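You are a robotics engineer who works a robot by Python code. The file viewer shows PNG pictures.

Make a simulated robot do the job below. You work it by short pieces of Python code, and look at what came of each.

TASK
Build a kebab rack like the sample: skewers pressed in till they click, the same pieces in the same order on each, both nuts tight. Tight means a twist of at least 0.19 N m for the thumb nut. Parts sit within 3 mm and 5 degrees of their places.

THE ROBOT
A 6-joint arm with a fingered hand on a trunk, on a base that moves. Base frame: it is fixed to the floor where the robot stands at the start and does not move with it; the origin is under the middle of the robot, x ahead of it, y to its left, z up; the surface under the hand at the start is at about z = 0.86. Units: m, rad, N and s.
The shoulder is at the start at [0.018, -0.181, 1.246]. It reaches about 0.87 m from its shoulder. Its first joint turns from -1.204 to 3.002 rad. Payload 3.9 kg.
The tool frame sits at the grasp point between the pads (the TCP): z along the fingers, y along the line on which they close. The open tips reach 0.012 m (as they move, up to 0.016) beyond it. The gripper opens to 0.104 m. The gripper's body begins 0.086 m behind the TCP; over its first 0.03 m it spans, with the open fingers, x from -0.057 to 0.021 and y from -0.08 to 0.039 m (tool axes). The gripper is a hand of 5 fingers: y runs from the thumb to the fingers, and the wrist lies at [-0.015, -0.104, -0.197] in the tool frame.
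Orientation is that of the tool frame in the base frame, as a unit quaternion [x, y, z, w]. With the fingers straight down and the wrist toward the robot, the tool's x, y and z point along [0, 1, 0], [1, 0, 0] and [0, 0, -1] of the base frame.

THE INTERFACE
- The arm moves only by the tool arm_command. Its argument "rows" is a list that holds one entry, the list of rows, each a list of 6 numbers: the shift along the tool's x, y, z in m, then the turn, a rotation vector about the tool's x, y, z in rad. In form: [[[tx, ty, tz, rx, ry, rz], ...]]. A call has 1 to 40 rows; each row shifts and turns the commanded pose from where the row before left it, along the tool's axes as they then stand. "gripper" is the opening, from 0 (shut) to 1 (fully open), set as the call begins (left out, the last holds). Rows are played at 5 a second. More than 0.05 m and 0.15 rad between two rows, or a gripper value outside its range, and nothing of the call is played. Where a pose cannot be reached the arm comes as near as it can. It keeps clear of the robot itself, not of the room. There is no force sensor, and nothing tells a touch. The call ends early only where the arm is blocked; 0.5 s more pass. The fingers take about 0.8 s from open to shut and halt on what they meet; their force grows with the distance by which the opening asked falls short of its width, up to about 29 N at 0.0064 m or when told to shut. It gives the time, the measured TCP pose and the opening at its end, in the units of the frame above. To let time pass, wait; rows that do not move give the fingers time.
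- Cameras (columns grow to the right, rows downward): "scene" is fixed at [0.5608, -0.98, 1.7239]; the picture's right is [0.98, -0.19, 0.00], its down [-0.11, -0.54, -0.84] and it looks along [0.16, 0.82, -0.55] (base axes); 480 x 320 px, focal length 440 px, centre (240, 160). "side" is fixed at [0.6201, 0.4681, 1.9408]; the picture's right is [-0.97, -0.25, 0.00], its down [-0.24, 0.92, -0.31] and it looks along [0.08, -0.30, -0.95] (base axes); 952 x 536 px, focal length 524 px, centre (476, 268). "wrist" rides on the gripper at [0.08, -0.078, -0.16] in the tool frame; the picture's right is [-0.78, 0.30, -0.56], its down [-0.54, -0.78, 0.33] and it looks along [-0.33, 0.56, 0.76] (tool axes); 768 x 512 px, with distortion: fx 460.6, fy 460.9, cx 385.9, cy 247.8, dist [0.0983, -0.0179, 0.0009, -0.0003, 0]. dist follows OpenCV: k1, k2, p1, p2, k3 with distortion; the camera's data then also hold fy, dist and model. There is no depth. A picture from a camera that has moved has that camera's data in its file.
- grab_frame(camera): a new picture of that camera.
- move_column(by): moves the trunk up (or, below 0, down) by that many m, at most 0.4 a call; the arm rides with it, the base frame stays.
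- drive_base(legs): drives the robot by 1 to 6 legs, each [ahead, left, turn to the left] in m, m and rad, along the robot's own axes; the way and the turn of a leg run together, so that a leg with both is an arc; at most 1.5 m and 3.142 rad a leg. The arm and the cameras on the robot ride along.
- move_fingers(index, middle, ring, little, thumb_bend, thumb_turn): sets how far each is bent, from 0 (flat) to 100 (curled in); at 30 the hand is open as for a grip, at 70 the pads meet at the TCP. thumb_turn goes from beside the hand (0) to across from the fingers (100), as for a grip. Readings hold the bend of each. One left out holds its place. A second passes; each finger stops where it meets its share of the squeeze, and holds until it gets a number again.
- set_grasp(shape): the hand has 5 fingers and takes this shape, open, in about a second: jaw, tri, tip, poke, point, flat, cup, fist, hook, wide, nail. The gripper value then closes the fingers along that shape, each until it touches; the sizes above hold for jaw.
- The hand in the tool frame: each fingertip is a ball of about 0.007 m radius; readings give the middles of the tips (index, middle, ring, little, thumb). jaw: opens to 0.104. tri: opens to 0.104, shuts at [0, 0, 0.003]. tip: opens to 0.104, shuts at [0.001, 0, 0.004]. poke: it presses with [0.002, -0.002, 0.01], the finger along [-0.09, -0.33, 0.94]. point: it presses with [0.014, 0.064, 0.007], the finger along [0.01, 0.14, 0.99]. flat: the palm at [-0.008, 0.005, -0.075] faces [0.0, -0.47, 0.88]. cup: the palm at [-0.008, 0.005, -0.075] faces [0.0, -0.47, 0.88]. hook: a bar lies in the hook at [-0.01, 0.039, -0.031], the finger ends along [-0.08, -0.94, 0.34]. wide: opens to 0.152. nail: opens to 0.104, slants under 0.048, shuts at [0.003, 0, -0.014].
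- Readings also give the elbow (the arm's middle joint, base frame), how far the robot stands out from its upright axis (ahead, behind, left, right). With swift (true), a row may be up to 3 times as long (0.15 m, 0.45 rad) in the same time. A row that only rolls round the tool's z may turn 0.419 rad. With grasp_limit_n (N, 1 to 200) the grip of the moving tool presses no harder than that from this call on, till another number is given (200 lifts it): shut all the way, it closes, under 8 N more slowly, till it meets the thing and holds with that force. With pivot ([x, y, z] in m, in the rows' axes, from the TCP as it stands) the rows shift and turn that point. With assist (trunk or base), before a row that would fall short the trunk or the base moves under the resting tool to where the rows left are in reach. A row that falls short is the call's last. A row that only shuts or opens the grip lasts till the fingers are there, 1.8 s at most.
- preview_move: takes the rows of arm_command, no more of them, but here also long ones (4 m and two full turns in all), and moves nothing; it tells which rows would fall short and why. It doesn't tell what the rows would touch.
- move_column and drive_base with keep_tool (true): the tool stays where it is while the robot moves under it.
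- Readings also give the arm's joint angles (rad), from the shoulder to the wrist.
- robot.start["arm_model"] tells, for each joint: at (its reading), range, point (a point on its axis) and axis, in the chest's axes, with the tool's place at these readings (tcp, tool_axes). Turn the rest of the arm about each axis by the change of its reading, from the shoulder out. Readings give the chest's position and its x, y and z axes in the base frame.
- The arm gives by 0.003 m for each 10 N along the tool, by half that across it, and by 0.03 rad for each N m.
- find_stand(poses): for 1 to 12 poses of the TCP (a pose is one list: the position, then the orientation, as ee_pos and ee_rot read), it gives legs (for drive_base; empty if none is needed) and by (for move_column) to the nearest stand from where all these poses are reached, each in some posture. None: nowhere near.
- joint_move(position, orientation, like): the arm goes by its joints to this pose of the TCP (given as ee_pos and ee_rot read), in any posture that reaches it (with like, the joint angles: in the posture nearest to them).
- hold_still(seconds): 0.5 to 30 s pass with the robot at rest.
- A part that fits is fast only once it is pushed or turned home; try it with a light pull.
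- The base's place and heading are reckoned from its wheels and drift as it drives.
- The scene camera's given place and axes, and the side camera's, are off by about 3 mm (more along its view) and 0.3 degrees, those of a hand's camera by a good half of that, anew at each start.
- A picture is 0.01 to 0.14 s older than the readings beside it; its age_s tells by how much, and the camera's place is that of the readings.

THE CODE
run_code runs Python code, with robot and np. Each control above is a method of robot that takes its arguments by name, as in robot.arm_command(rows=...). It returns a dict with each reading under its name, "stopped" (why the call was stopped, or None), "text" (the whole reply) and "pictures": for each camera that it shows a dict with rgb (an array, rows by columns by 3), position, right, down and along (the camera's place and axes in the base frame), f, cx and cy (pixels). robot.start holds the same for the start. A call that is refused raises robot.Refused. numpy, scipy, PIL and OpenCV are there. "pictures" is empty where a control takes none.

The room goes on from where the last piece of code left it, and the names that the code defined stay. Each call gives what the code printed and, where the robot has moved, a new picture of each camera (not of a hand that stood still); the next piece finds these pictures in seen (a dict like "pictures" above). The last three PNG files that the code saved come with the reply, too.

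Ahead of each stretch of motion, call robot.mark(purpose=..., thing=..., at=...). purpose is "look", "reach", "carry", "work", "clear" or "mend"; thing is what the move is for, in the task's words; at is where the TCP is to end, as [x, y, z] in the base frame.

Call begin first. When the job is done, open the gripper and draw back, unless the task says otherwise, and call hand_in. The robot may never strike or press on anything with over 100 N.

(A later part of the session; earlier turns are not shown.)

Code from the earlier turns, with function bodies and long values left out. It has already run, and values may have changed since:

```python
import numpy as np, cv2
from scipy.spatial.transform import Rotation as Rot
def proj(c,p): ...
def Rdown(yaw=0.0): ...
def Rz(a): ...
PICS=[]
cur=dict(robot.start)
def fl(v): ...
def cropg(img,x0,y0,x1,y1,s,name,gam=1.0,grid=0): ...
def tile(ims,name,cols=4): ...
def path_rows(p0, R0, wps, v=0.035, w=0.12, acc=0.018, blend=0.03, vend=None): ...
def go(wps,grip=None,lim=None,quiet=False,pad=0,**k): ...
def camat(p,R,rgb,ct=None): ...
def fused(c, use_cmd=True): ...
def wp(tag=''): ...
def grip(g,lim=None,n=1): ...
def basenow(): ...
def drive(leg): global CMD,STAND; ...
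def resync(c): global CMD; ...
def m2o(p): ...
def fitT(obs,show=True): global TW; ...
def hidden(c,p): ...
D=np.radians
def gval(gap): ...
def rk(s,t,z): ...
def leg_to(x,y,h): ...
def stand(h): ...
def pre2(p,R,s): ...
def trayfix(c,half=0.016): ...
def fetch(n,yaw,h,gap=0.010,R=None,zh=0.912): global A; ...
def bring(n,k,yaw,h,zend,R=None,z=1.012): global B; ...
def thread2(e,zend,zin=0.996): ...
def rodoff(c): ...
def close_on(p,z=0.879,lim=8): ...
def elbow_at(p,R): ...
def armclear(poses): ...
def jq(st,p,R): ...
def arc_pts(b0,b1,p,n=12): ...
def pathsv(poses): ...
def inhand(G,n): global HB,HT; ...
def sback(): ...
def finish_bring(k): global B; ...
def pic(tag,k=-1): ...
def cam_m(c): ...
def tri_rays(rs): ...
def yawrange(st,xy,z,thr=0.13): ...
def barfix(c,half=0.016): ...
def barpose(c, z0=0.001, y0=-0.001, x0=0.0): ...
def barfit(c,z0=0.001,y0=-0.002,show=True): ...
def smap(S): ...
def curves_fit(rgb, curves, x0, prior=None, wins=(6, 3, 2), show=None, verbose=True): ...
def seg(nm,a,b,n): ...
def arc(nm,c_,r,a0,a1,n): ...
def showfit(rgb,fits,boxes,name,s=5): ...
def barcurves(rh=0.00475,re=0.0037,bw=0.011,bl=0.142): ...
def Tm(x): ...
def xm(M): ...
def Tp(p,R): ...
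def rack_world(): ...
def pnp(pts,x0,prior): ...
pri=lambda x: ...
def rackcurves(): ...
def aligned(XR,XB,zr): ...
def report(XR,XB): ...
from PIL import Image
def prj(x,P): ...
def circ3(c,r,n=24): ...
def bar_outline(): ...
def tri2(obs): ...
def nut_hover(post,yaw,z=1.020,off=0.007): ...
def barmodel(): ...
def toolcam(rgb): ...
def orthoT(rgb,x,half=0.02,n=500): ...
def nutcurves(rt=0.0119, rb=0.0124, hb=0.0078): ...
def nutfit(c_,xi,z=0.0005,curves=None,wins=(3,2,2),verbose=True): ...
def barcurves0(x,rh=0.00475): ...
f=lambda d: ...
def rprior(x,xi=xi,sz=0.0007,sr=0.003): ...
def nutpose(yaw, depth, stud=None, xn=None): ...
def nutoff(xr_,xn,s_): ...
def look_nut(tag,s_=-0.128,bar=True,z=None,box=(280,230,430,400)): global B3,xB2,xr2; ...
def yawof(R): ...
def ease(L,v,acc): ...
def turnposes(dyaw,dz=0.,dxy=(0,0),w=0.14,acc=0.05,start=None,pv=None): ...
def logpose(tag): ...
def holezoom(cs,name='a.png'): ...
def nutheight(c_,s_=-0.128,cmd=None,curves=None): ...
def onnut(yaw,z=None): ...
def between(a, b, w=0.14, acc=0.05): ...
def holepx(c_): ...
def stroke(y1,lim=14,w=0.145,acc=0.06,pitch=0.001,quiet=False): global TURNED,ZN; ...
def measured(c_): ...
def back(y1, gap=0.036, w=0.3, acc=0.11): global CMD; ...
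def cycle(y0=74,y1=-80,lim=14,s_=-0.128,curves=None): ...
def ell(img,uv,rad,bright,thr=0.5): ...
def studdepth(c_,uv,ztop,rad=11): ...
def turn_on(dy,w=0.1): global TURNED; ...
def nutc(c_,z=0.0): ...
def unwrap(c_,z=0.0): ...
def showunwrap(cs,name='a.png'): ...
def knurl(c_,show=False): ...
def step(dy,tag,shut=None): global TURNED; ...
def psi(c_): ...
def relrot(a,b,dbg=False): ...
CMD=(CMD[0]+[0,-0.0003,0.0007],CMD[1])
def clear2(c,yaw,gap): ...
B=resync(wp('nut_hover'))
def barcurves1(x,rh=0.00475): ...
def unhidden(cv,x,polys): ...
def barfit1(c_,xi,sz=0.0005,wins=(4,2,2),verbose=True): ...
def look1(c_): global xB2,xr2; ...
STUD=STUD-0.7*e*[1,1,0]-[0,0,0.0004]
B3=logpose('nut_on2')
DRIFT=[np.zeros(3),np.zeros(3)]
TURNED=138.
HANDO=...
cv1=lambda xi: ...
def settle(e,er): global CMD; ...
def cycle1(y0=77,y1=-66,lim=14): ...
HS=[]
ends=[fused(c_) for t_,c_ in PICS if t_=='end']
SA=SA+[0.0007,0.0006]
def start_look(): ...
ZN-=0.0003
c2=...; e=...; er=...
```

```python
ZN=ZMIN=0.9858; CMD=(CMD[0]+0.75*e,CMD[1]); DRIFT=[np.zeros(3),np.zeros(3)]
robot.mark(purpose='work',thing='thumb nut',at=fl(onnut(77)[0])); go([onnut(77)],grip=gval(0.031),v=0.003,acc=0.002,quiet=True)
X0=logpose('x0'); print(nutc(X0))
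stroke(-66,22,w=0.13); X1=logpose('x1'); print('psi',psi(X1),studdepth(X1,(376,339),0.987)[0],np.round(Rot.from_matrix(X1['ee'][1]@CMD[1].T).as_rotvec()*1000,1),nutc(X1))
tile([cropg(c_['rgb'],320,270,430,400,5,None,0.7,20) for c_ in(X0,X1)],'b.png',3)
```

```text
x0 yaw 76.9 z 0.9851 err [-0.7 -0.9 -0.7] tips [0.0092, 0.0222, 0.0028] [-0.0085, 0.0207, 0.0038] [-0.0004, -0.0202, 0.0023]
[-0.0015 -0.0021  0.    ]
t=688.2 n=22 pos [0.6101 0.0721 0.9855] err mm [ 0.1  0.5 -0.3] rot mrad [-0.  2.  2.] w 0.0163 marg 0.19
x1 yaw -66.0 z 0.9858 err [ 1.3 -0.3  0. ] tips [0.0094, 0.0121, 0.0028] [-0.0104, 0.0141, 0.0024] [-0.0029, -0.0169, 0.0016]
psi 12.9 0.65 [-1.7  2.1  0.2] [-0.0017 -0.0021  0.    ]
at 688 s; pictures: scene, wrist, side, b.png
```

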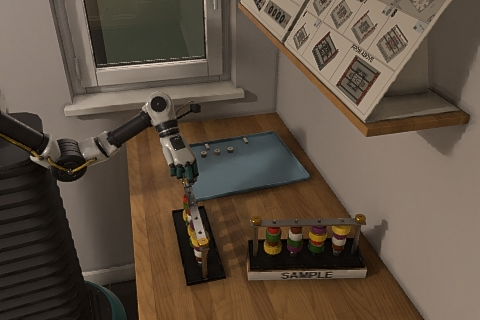

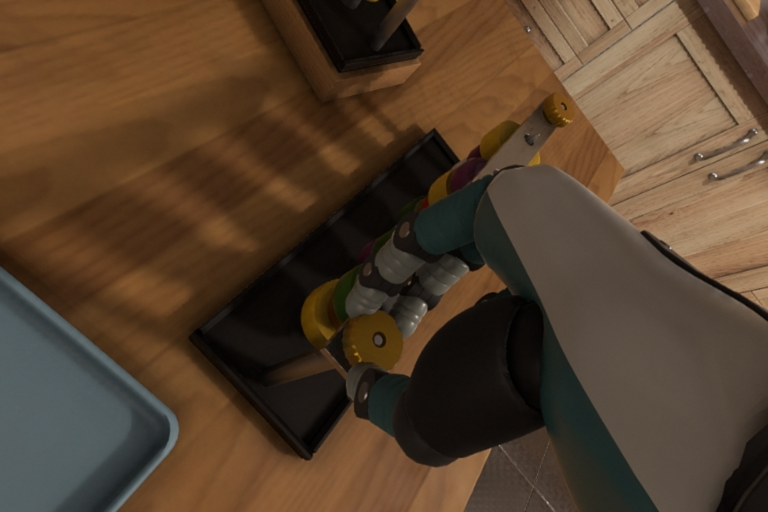

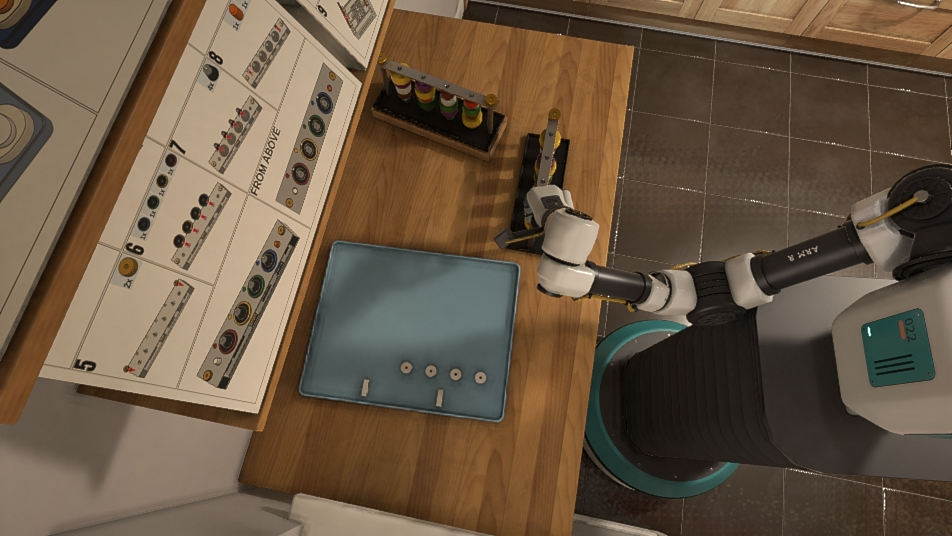

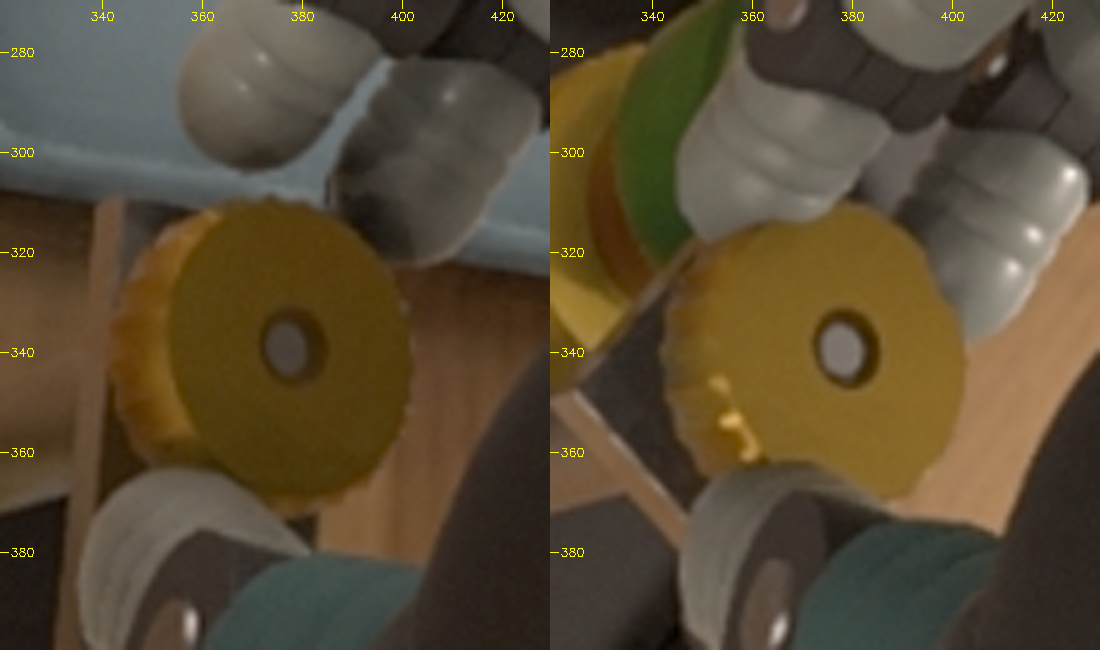

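```python
back(12,gap=0.034); Y0=logpose('y0'); print(nutc(Y0),'psi',psi(Y0),studdepth(Y0,(376,339),0.987)[0])
e=measured(Y0)[0]-CMD[0]
if e[2]>0.0008:
    CMD=(CMD[0]+[0.5*e[0],0.5*e[1],0.8*e[2]],CMD[1]); robot.mark(purpose='work',thing='thumb nut',at=fl(onnut(12)[0])); go([onnut(12)],grip=gval(0.030),v=0.003,acc=0.002,quiet=True); Y0=logpose('y0'); print(nutc(Y0))
Y1=step(-34,'y_34',200); print('psi',psi(Y1))
tile([cropg(c_['rgb'],320,270,430,400,5,None,0.7,20) for c_ in(Y0,Y1)],'b.png',3)
```

```text
y0 yaw 12.1 z 0.986 err [-1.5 -0.7  0.2] tips [0.0101, 0.0234, 0.0033] [-0.009, 0.0243, 0.0037] [0.0, -0.0246, 0.0031]
[ 0.0003 -0.0027  0.    ] psi 13.1 0.44
y_34 yaw -22.1 z 0.9845 err [-1.4 -1.6 -1.3] tips [0.0088, 0.0141, 0.0035] [-0.0107, 0.0111, 0.0016] [-0.006, -0.0149, 0.0018]
   rot err [ 3.5  1.2 -2.3] [ 0.5  2.8 -0.3] [('low', 1.1, np.float64(0.239), 0.052), ('right', 3.9, np.float64(0.045), 0.074)] 0.34
psi 8.5
at 694 s; pictures: scene, wrist, side, b.png
```

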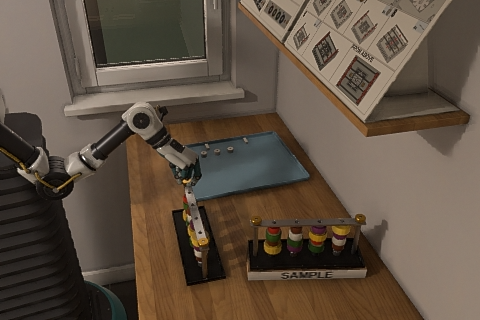

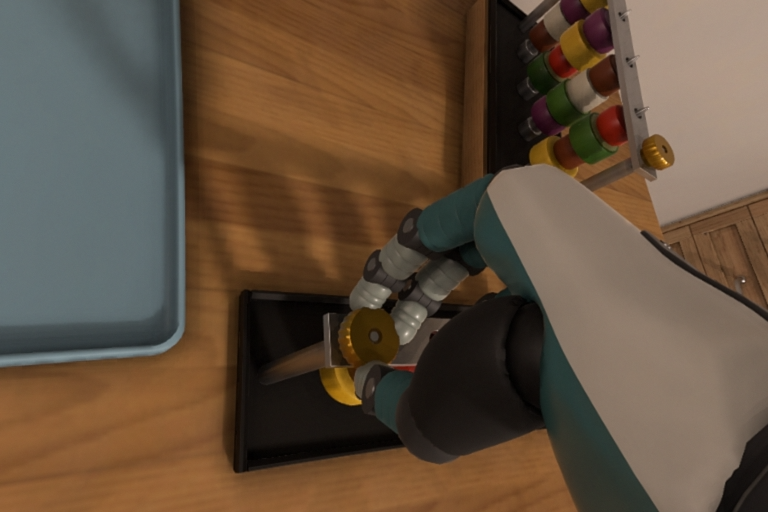

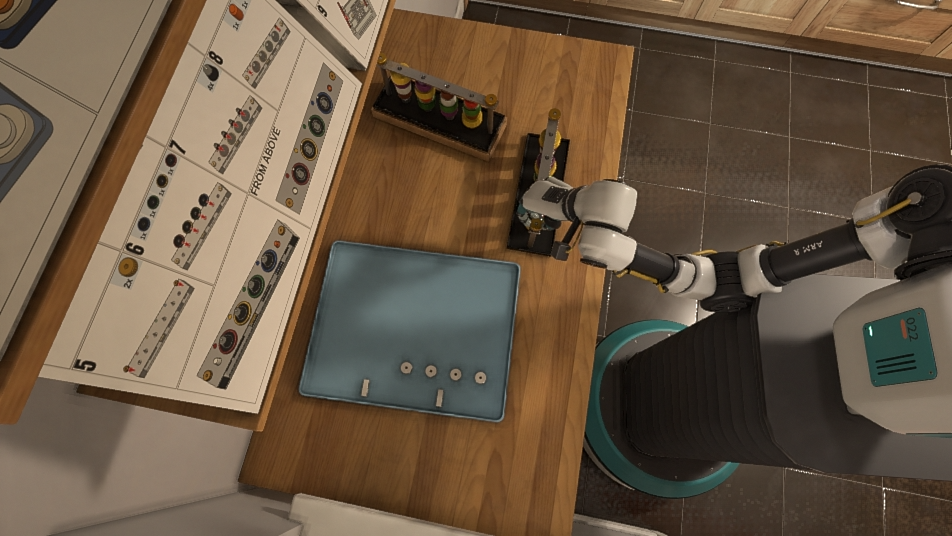

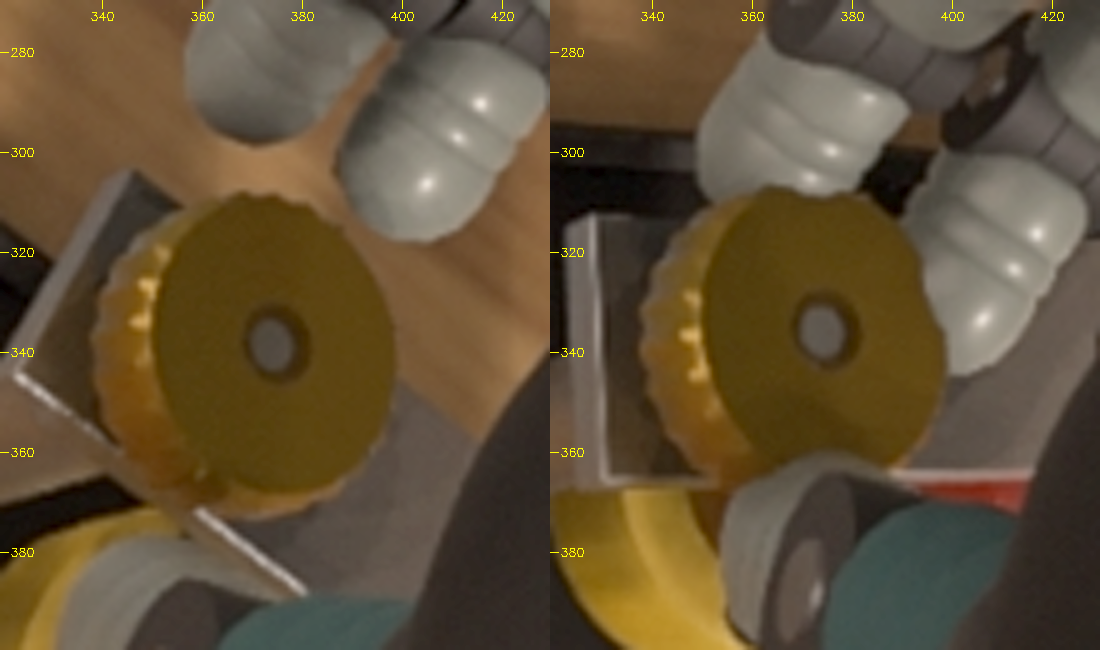

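```python
Y2=step(-12,'y_46'); print('psi',psi(Y2),nutc(Y2))
tile([cropg(c_['rgb'],320,270,430,400,5,None,0.7,20) for c_ in(Y1,Y2)],'b.png',3)
```

```text
y_46 yaw -33.8 z 0.9852 err [-2.  -2.6 -0.6] tips [0.0082, 0.0157, 0.005] [-0.0096, 0.0107, 0.0022] [-0.003, -0.0158, 0.0019]
   rot err [-1.9  3.1  3.4] [-3.6  2.6  3.6] [('low', 1.9, np.float64(0.207), 0.057), ('right', 2.4, np.float64(0.116), 0.098)] 0.65
psi 5.8 [ 0.0017 -0.0021  0.    ]
at 695 s; pictures: scene, wrist, side, b.png
```

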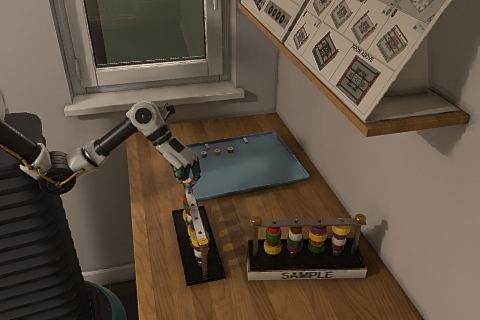

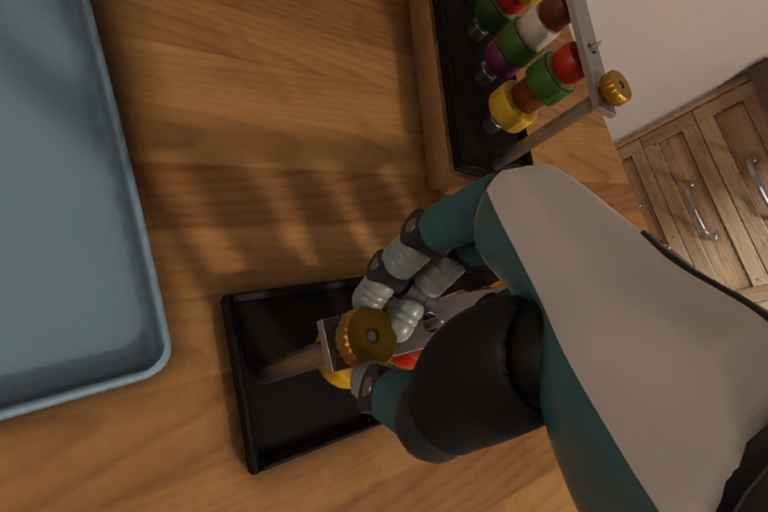

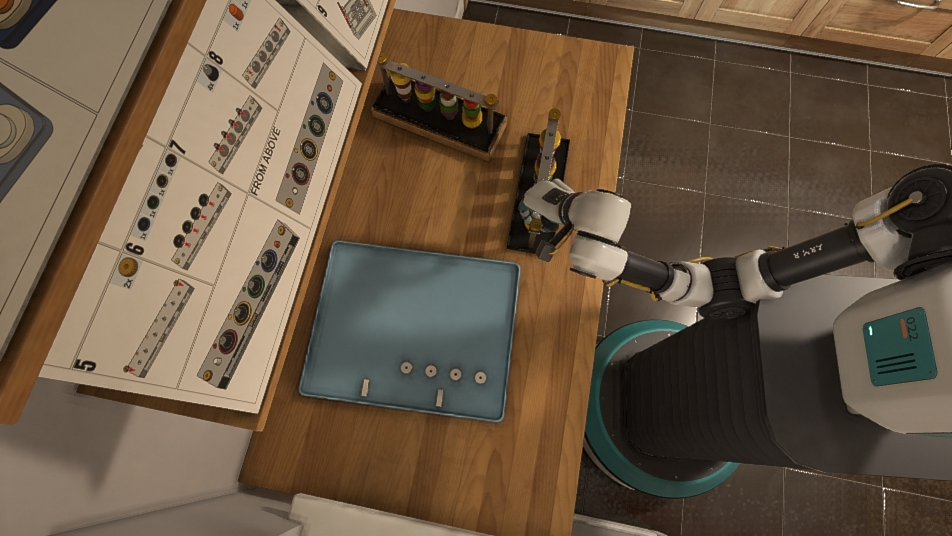

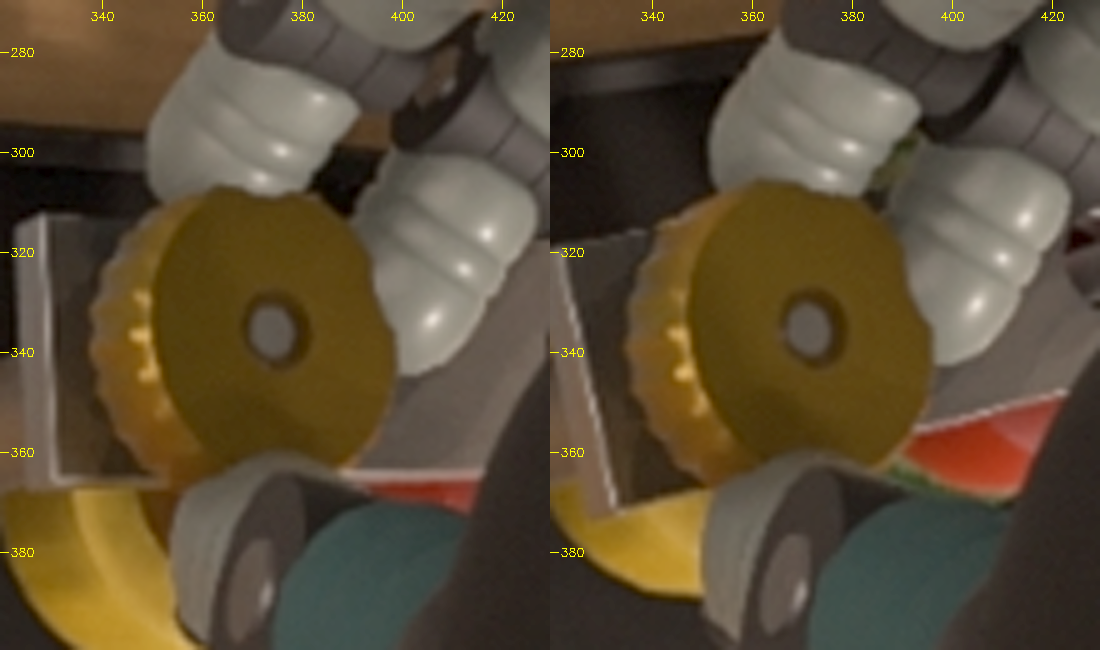

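```python
Y3=step(-22,'y_68'); print('psi',psi(Y3),nutc(Y3))
tile([cropg(c_['rgb'],320,270,430,400,5,None,0.7,20) for c_ in(Y2,Y3)],'b.png',3)
```

```text
y_68 yaw -54.8 z 0.9855 err [-0.7  0.2 -0.3] tips [0.0074, 0.0161, 0.0033] [-0.0084, 0.0113, 0.0033] [-0.0081, -0.0143, 0.0005]
   rot err [-3.9 -7.2 20.5] [-1.5 -8.8 22.3] [('low', 0.3, np.float64(0.208), 0.075), ('right', 0.5, np.float64(0.226), 0.124)] 0.6
psi 10.2 [ 0.0005 -0.0019  0.    ]
at 696 s; pictures: scene, wrist, side, b.png
```

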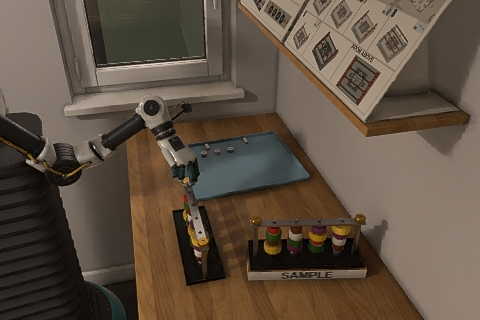

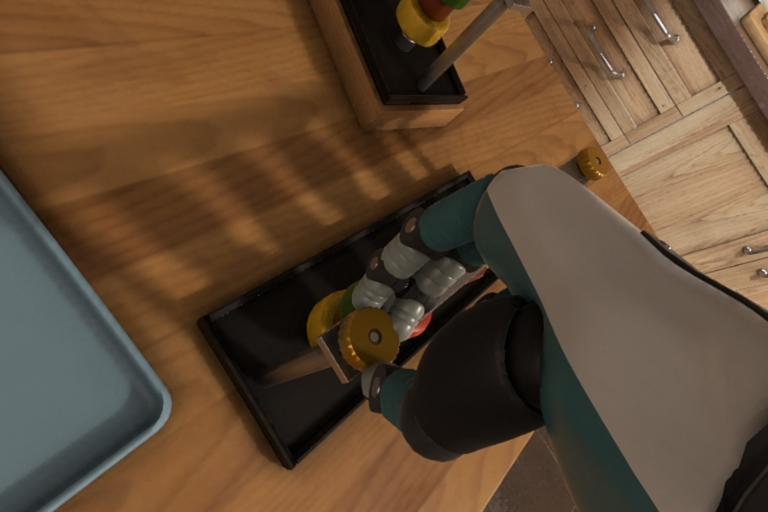

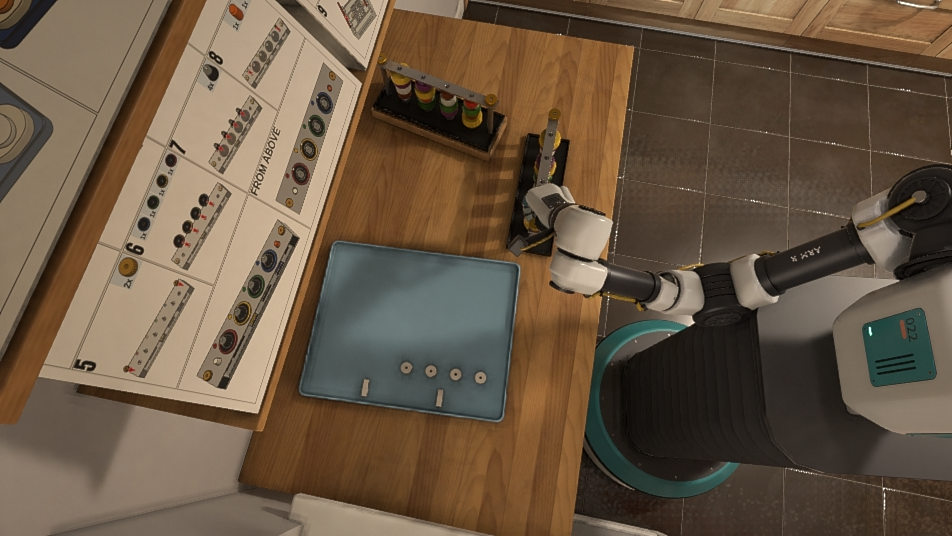

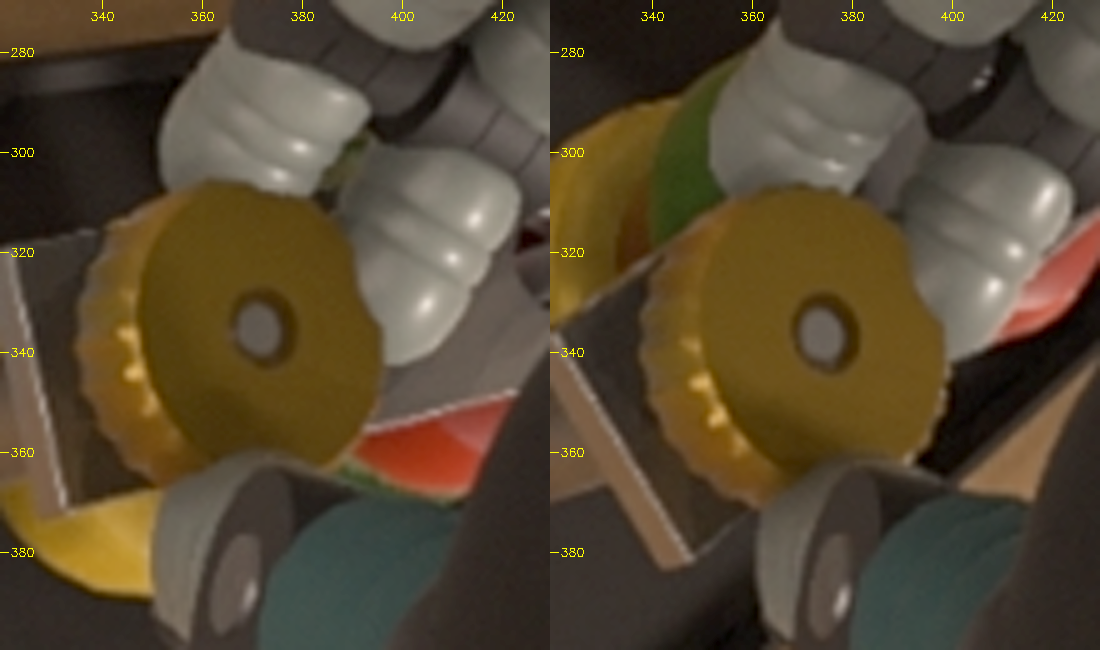

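```python
robot.mark(purpose='clear',thing='thumb nut',at=fl(np.r_[CMD[0][:2],1.016]))
grip(gval(0.036)); Y4=logpose('y_open'); print(np.round(Rot.from_matrix(Y4['ee'][1]@CMD[1].T).as_rotvec()*1000,1),'psi',psi(Y4),studdepth(Y4,(376,339),0.987),nutc(Y4))
print(relrot(Y3,Y4))
tile([cropg(c_['rgb'],320,270,430,400,5,None,0.7,20) for c_ in(Y3,Y4)],'b.png',3)
```

```text
t 697.7 w 0.0357 [56.0, 56.0, 98.0, 98.0, 56.0, 100.0] [0.0079, 0.0251, 0.0037] [-0.009, 0.0248, 0.0038] [-0.0009, -0.0253, 0.0024] err [-1.6  0.2 -0.1]
y_open yaw -56.0 z 0.9858 err [-0.9 -0.3  0. ] tips [0.0079, 0.0251, 0.0037] [-0.009, 0.0248, 0.0038] [-0.0009, -0.0253, 0.0024]
[-3.1  1.7 -0.1] psi 10.2 (0.71, -0.02, (13.6, 16.7), (8.2, 10.0)) [ 0.0012 -0.0027 -0.    ]
(array([-1.05, -1.55,  0.22,  0.29,  2.47, 18.7 ]), array([0.09, 0.17, 0.11]), 228, 86)
at 698 s; pictures: scene, wrist, side, b.png
```

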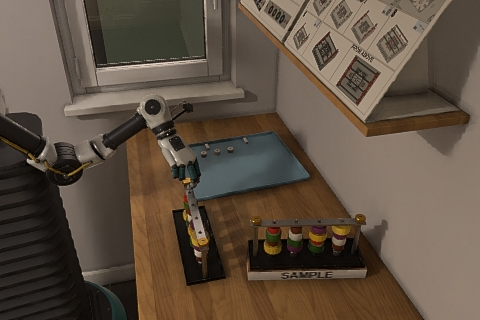

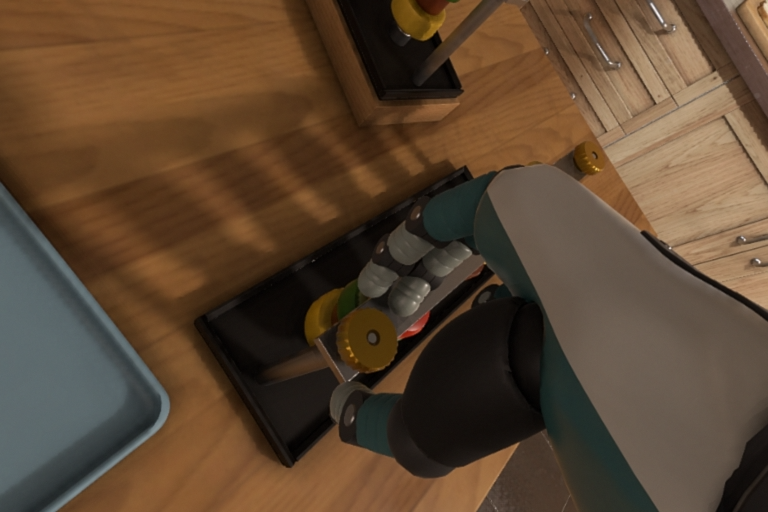

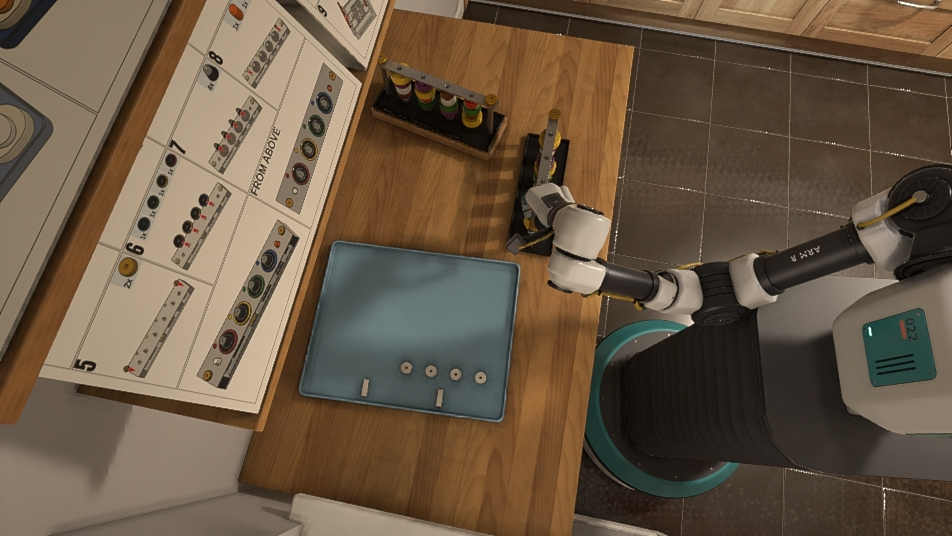

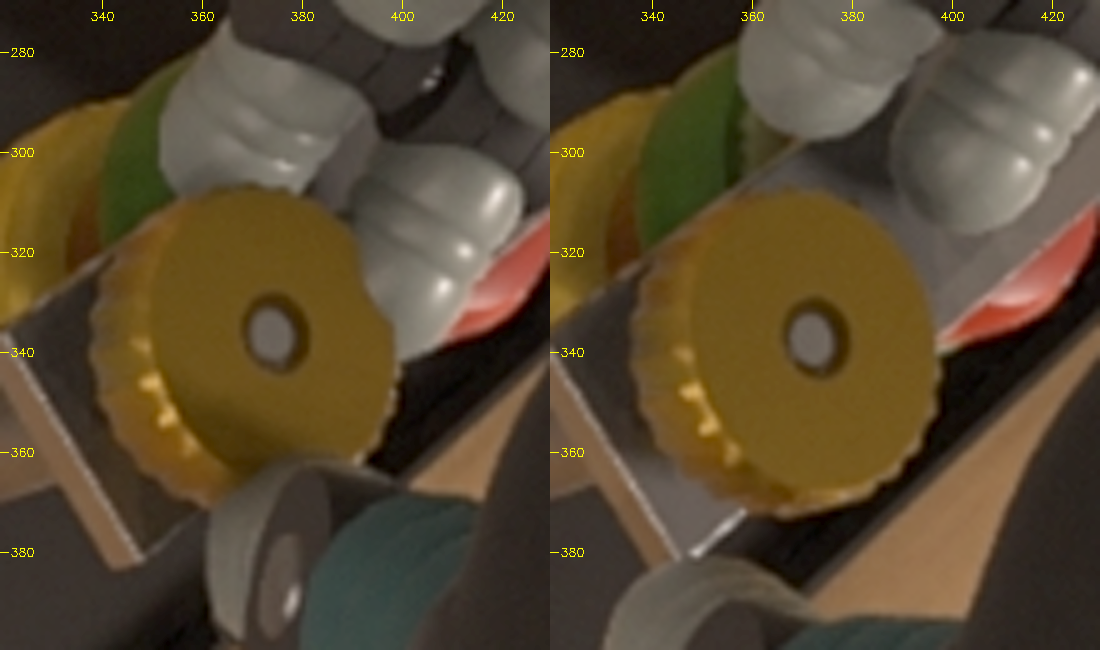

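```python
DRIFT[0]=np.array([-0.0006,-0.0005,0.0]); back(14,gap=0.034); Z1=logpose('z0'); print(nutc(Z1),'psi',psi(Z1))
e=measured(Z1)[0]-CMD[0]
if e[2]>0.0008:
    CMD=(CMD[0]+[0.5*e[0],0.5*e[1],0.8*e[2]],CMD[1]); robot.mark(purpose='work',thing='thumb nut',at=fl(onnut(14)[0])); go([onnut(14)],grip=gval(0.030),v=0.003,acc=0.002,quiet=True); Z1=logpose('z0'); print(nutc(Z1))
Z2=step(-22,'z_22',200); print('psi',psi(Z2),nutc(Z2))
tile([cropg(c_['rgb'],320,270,430,400,5,None,0.7,20) for c_ in(Z1,Z2)],'b.png',3)
```

```text
z0 yaw 14.0 z 0.9854 err [-0.9  0.2 -0.4] tips [0.0081, 0.0236, 0.0039] [-0.0092, 0.0239, 0.0041] [-0.0004, -0.025, 0.0029]
[-0.0009 -0.0007  0.    ] psi 9.5
z_22 yaw -8.1 z 0.9857 err [-0.4  1.9 -0.1] tips [0.0109, 0.0125, 0.0026] [-0.0073, 0.017, 0.0041] [-0.0038, -0.0155, 0.0017]
   rot err [ 3.  -0.8 -1. ] [3.  2.6 2.4] [('low', 2.6, np.float64(0.211), 0.044), ('right', 13.4, np.float64(0.02), 0.064)] 0.28
psi 10.5 [-0.0016 -0.0012  0.    ]
at 702 s; pictures: scene, wrist, side, b.png
```

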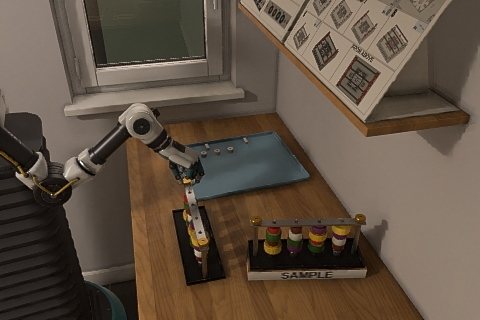

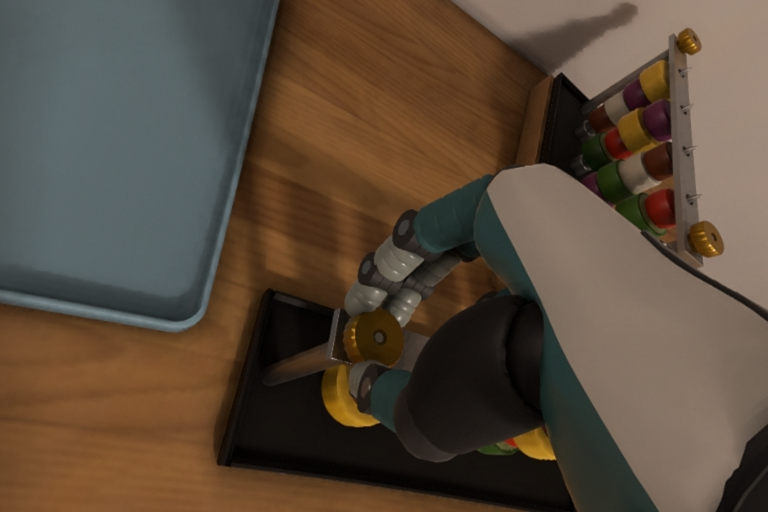

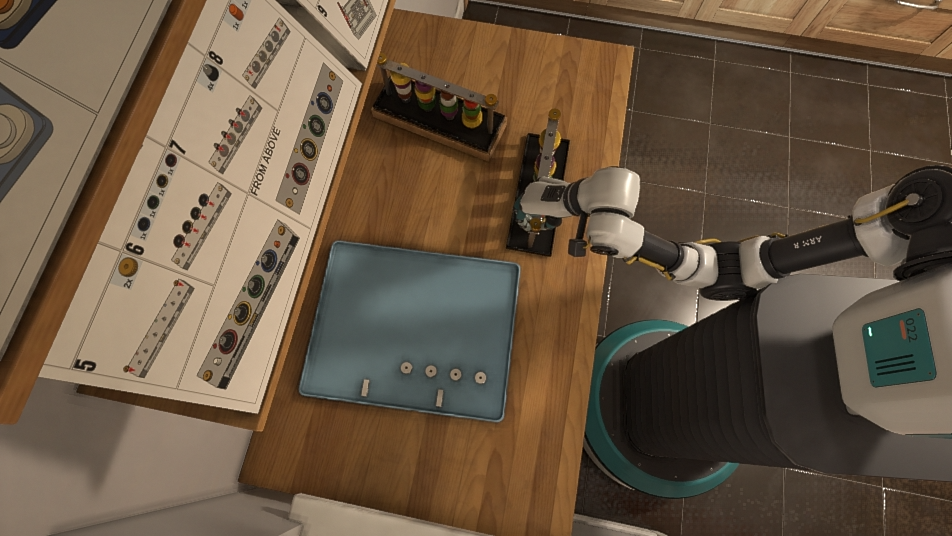

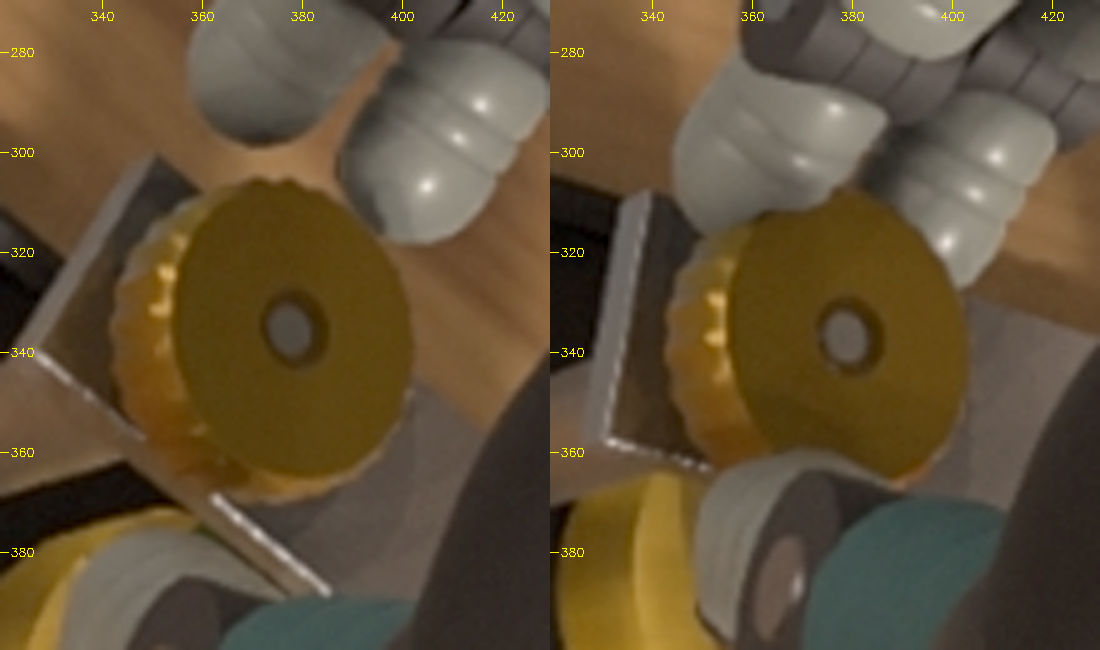

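```python
Z3=step(-8,'z_30'); print('psi',psi(Z3),nutc(Z3))
robot.mark(purpose='clear',thing='thumb nut',at=fl(np.r_[CMD[0][:2],1.016]))
grip(gval(0.040)); Z4=logpose('z_open'); print(np.round(Rot.from_matrix(Z4['ee'][1]@CMD[1].T).as_rotvec()*1000,1),'psi',psi(Z4),studdepth(Z4,(376,339),0.987))
print(relrot(Z3,Z4))
tile([cropg(c_['rgb'],320,270,430,400,5,None,0.7,20) for c_ in(Z2,Z3,Z4)],'b.png',3)
```

```text
z_30 yaw -15.7 z 0.9848 err [-0.1  1.3 -1. ] tips [0.011, 0.011, 0.0027] [-0.0031, 0.017, 0.0041] [-0.0038, -0.0155, 0.0017]
   rot err [2.2 1.4 5.6] [2.  4.  8.3] [('low', 10.9, np.float64(0.185), 0.048), ('right', 10.1, np.float64(0.044), 0.065)] 0.53
psi 11.5 [-0.0018 -0.0012  0.    ]
t 704.6 w 0.0406 [55.0, 55.0, 96.0, 97.0, 53.0, 100.0] [0.0092, 0.0269, 0.0044] [-0.0088, 0.0268, 0.0039] [0.0003, -0.0281, 0.0031] err [0.2 0.4 0.1]
z_open yaw -16.0 z 0.9858 err [ 0.4 -0.2  0. ] tips [0.0092, 0.0269, 0.0044] [-0.0088, 0.0268, 0.0039] [0.0003, -0.0281, 0.0031]
[-0.9  1.3 -0.5] psi 10.3 (0.81, -0.13, (13.5, 16.2), (8.1, 9.8))
(array([-0.96, -0.22, -0.38,  1.11, -3.31, 10.42]), array([0.12, 0.15, 0.07]), 167, 76)
at 705 s; pictures: scene, wrist, side, b.png
```

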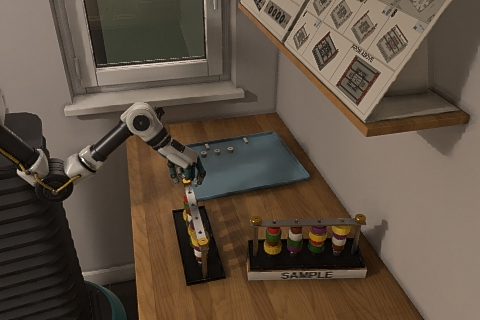

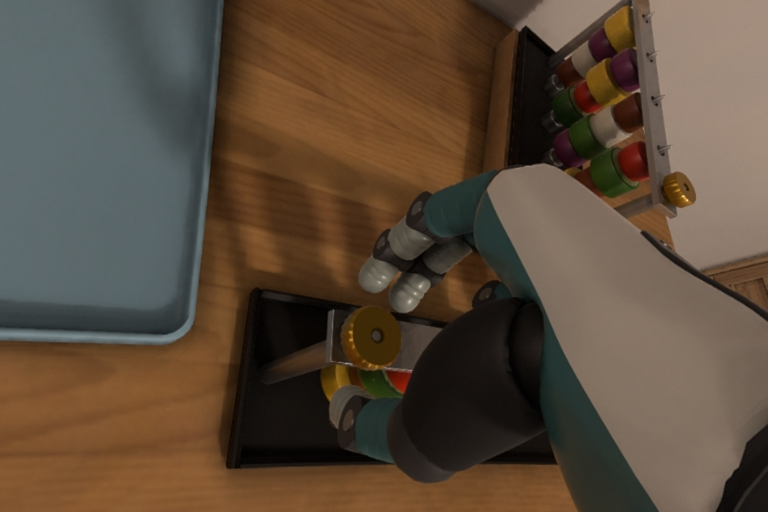

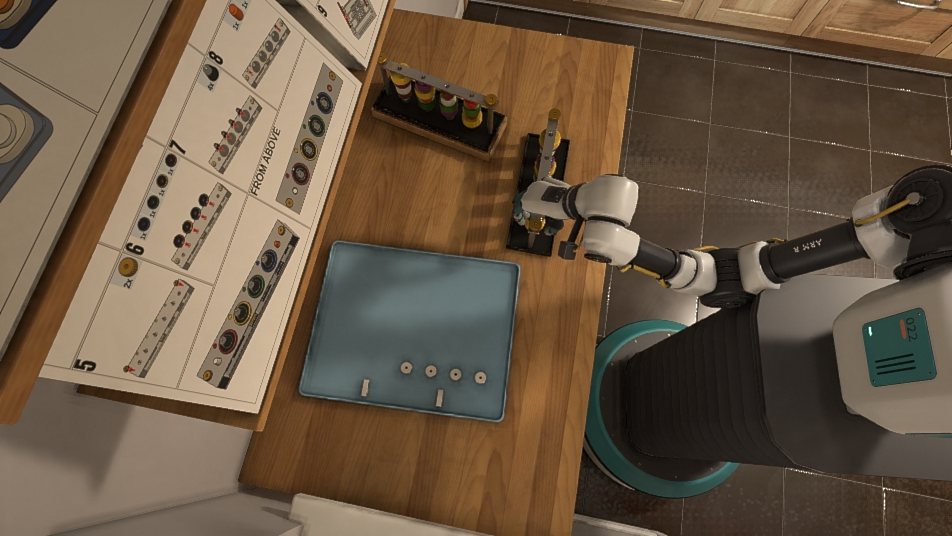

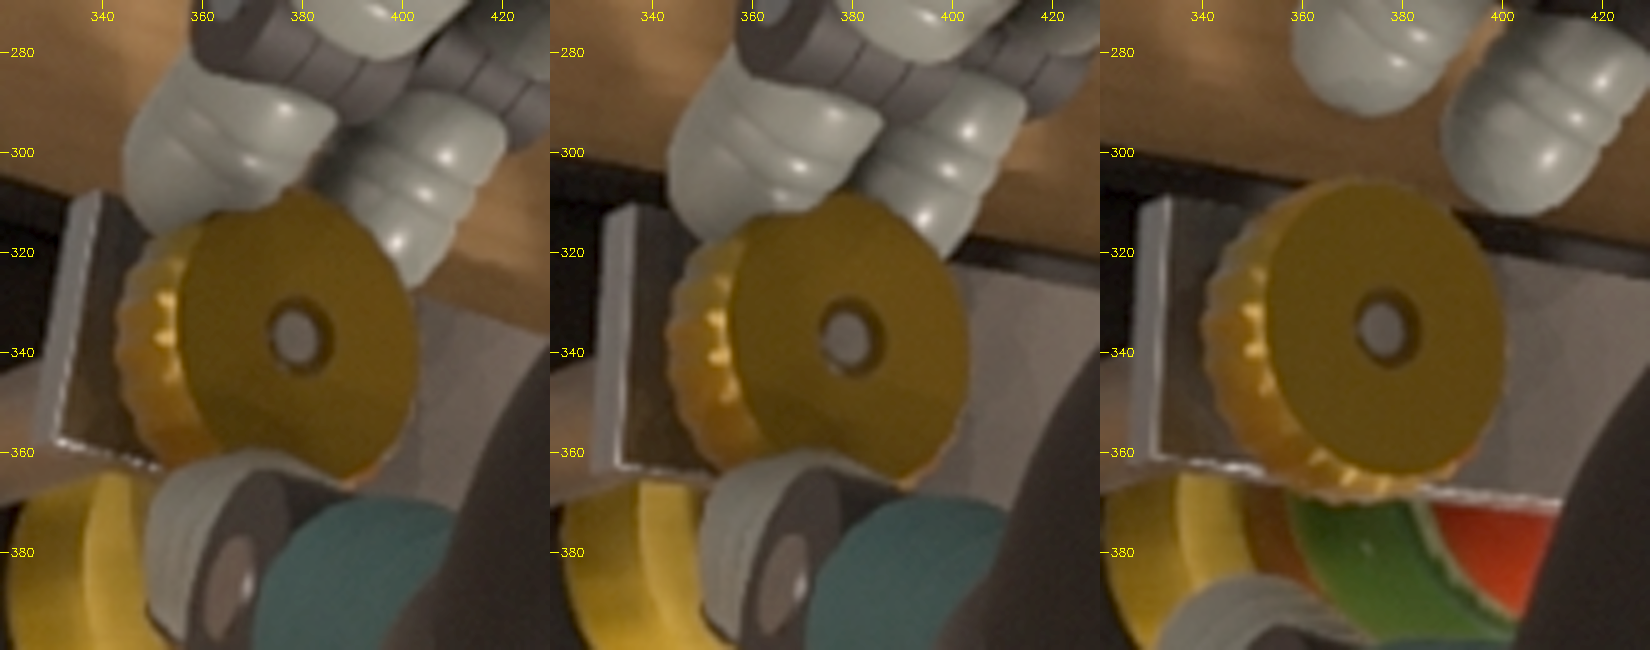

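```python
obs={'post1':np.r_[STUD[:2],0.985]}; fitT(obs); fitT(obs)
pts=[m2o(rk(s_,0,z_)) for s_ in(-0.128,-0.084,-0.028,0.028,0.084,0.128) for z_ in(0.875,0.93,0.985)]
best=[]
for x in(0.44,0.47,0.50):
  for y in(-0.2,-0.14,-0.08,-0.02,0.04):
    for z in(1.04,1.08):
      for yaw in(-16,0,15,30):
        R=Rdown(D(yaw)); p=np.array([x,y,z]); c_=camat(p,R,B['rgb']); uv=np.array([proj(c_,q) for q in pts])
        vis=sum((10<u<758 and 10<v<502 and not hidden(c_,q)) for (u,v),q in zip(uv,pts))
        if vis>=16:
            ps=path_rows(*CMD,[(np.r_[CMD[0][:2],1.03],CMD[1]),(p,R)],v=0.04,acc=0.012,blend=0.015); m=min(pathsv(ps))
            best.append((vis,m,round(float(np.linalg.norm(p-CMD[0])),3),x,y,z,yaw))
best=[b for b in best if b[1]>0.15]; best.sort(key=lambda b:(-b[0],b[2])); print(best[:12])
```

```text
TW [ 1.8  1.  29.8] {'post1': [0.1, -0.0]}
TW [ 1.8  0.9 29.8] {'post1': [0.0, -0.0]}
[]
at 705 s; pictures: none, as the robot has not moved
```

```python
best=[]
for x in(0.48,0.52,0.56):
  for y in(-0.26,-0.2,-0.14,-0.08,-0.02,0.04):
    for z in(1.06,1.10):
      for yaw in(-16,0,15,30,45):
        R=Rdown(D(yaw)); p=np.array([x,y,z]); c_=camat(p,R,B['rgb']); uv=np.array([proj(c_,q) for q in pts])
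        vis=sum((10<u<758 and 10<v<502 and not hidden(c_,q)) for (u,v),q in zip(uv,pts))
        if vis>=15:
            ps=path_rows(*CMD,[(np.r_[CMD[0][:2],1.03],CMD[1]),(p,R)],v=0.04,acc=0.012,blend=0.015); m=min(pathsv(ps))
            best.append((int(vis),m,round(float(np.linalg.norm(p-CMD[0])),3),x,y,z,yaw))
print(len(best)); b2=[b for b in best if b[1]>0.12]; b2.sort(key=lambda b:(-b[0],b[2])); print(b2[:14])
```

```text
14
[]
at 705 s; pictures: none, as the robot has not moved
```

```python
b0=basenow(); best=[]
for z in(1.05,1.08):
  for yaw in(-16,5,25,45):
    R=Rdown(D(yaw)); p=np.r_[CMD[0][:2],z]; ps=path_rows(*CMD,[(np.r_[CMD[0][:2],1.012],CMD[1]),(p,R)],v=0.04,acc=0.012,blend=0.012); m=min(pathsv(ps))
    for d in(0.10,0.14,0.17):
      for th in(0,-8,-16,-24):
        b1=np.r_[b0[0]-d,b0[1],b0[2]+D(th)]; Q=Rz(D(th)); p1=np.r_[b1[:2],0]+Q@(p-np.r_[b0[:2],0]); c_=camat(p1,Q@R,B['rgb']); uv=np.array([proj(c_,q) for q in pts])
        vis=sum((10<u<758 and 10<v<502 and not hidden(c_,q)) for (u,v),q in zip(uv,pts)); best.append((int(vis),m,z,yaw,d,th,np.round(p1,2).tolist()))
best=[b for b in best if b[1]>0.15]; best.sort(key=lambda b:(-b[0],-b[5],abs(b[3]+16),b[4])); print(*best[:12],sep='\n'); print(cur['stands out'])
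```

```text
(17, 0.22, 1.05, -16, 0.17, -8, [0.41, -0.0, 1.05])
(16, 0.22, 1.05, -16, 0.14, -8, [0.44, -0.0, 1.05])
(15, 0.22, 1.05, -16, 0.1, -16, [0.45, -0.07, 1.05])
(15, 0.21, 1.05, 5, 0.14, -16, [0.41, -0.07, 1.05])
(14, 0.21, 1.05, 5, 0.1, -16, [0.45, -0.07, 1.05])
(14, 0.21, 1.05, 5, 0.17, -16, [0.38, -0.07, 1.05])
(13, 0.22, 1.05, -16, 0.14, -16, [0.41, -0.07, 1.05])
(12, 0.22, 1.05, -16, 0.1, -8, [0.48, -0.0, 1.05])
(12, 0.23, 1.05, 25, 0.1, -24, [0.4, -0.14, 1.05])
(12, 0.23, 1.05, 25, 0.14, -24, [0.36, -0.14, 1.05])
(11, 0.23, 1.05, 25, 0.1, -16, [0.45, -0.07, 1.05])
(11, 0.23, 1.05, 25, 0.14, -16, [0.41, -0.07, 1.05])
[0.57, 0.308, 0.287, 0.33]
at 705 s; pictures: none, as the robot has not moved
```

```python
b0=basenow(); s=np.r_[b0[0]-0.15,b0[1],b0[2]+D(-8)]; p=np.r_[CMD[0][:2],1.05]
p1=np.r_[s[:2],0]+Rz(D(-8))@(p-np.r_[b0[:2],0])
robot.mark(purpose='clear',thing='kebab rack',at=fl(p1))
go([(p,CMD[1])],grip=0.6,v=0.03,acc=0.012)
drive(leg_to(*s)); F=resync(wp('final'))
Image.fromarray(cv2.resize(F['rgb'],None,fx=2,fy=2,interpolation=cv2.INTER_CUBIC)).save('a.png')
C=robot.grab_frame(camera='scene')['pictures']['scene']; Image.fromarray((255*(cv2.resize(C['rgb'][165:300,160:385],None,fx=6,fy=6,interpolation=cv2.INTER_CUBIC)/255.)**0.7).astype(np.uint8)).save('b.png')
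```

```text
t=705.9 n=4 pos [0.6094 0.0715 1.0488] err mm [-0.8 -0.7 -1.2] rot mrad [-1.  4. -2.] w 0.065 marg 0.22
t 707.9 base [-0.0996  0.2241  0.076 ] pos [ 0.4338 -0.0055  1.0511] err [ 4.9 -4.7  1.1] rot [1. 3. 1.]
at 708 s; pictures: scene, wrist, side, a.png, b.png
```

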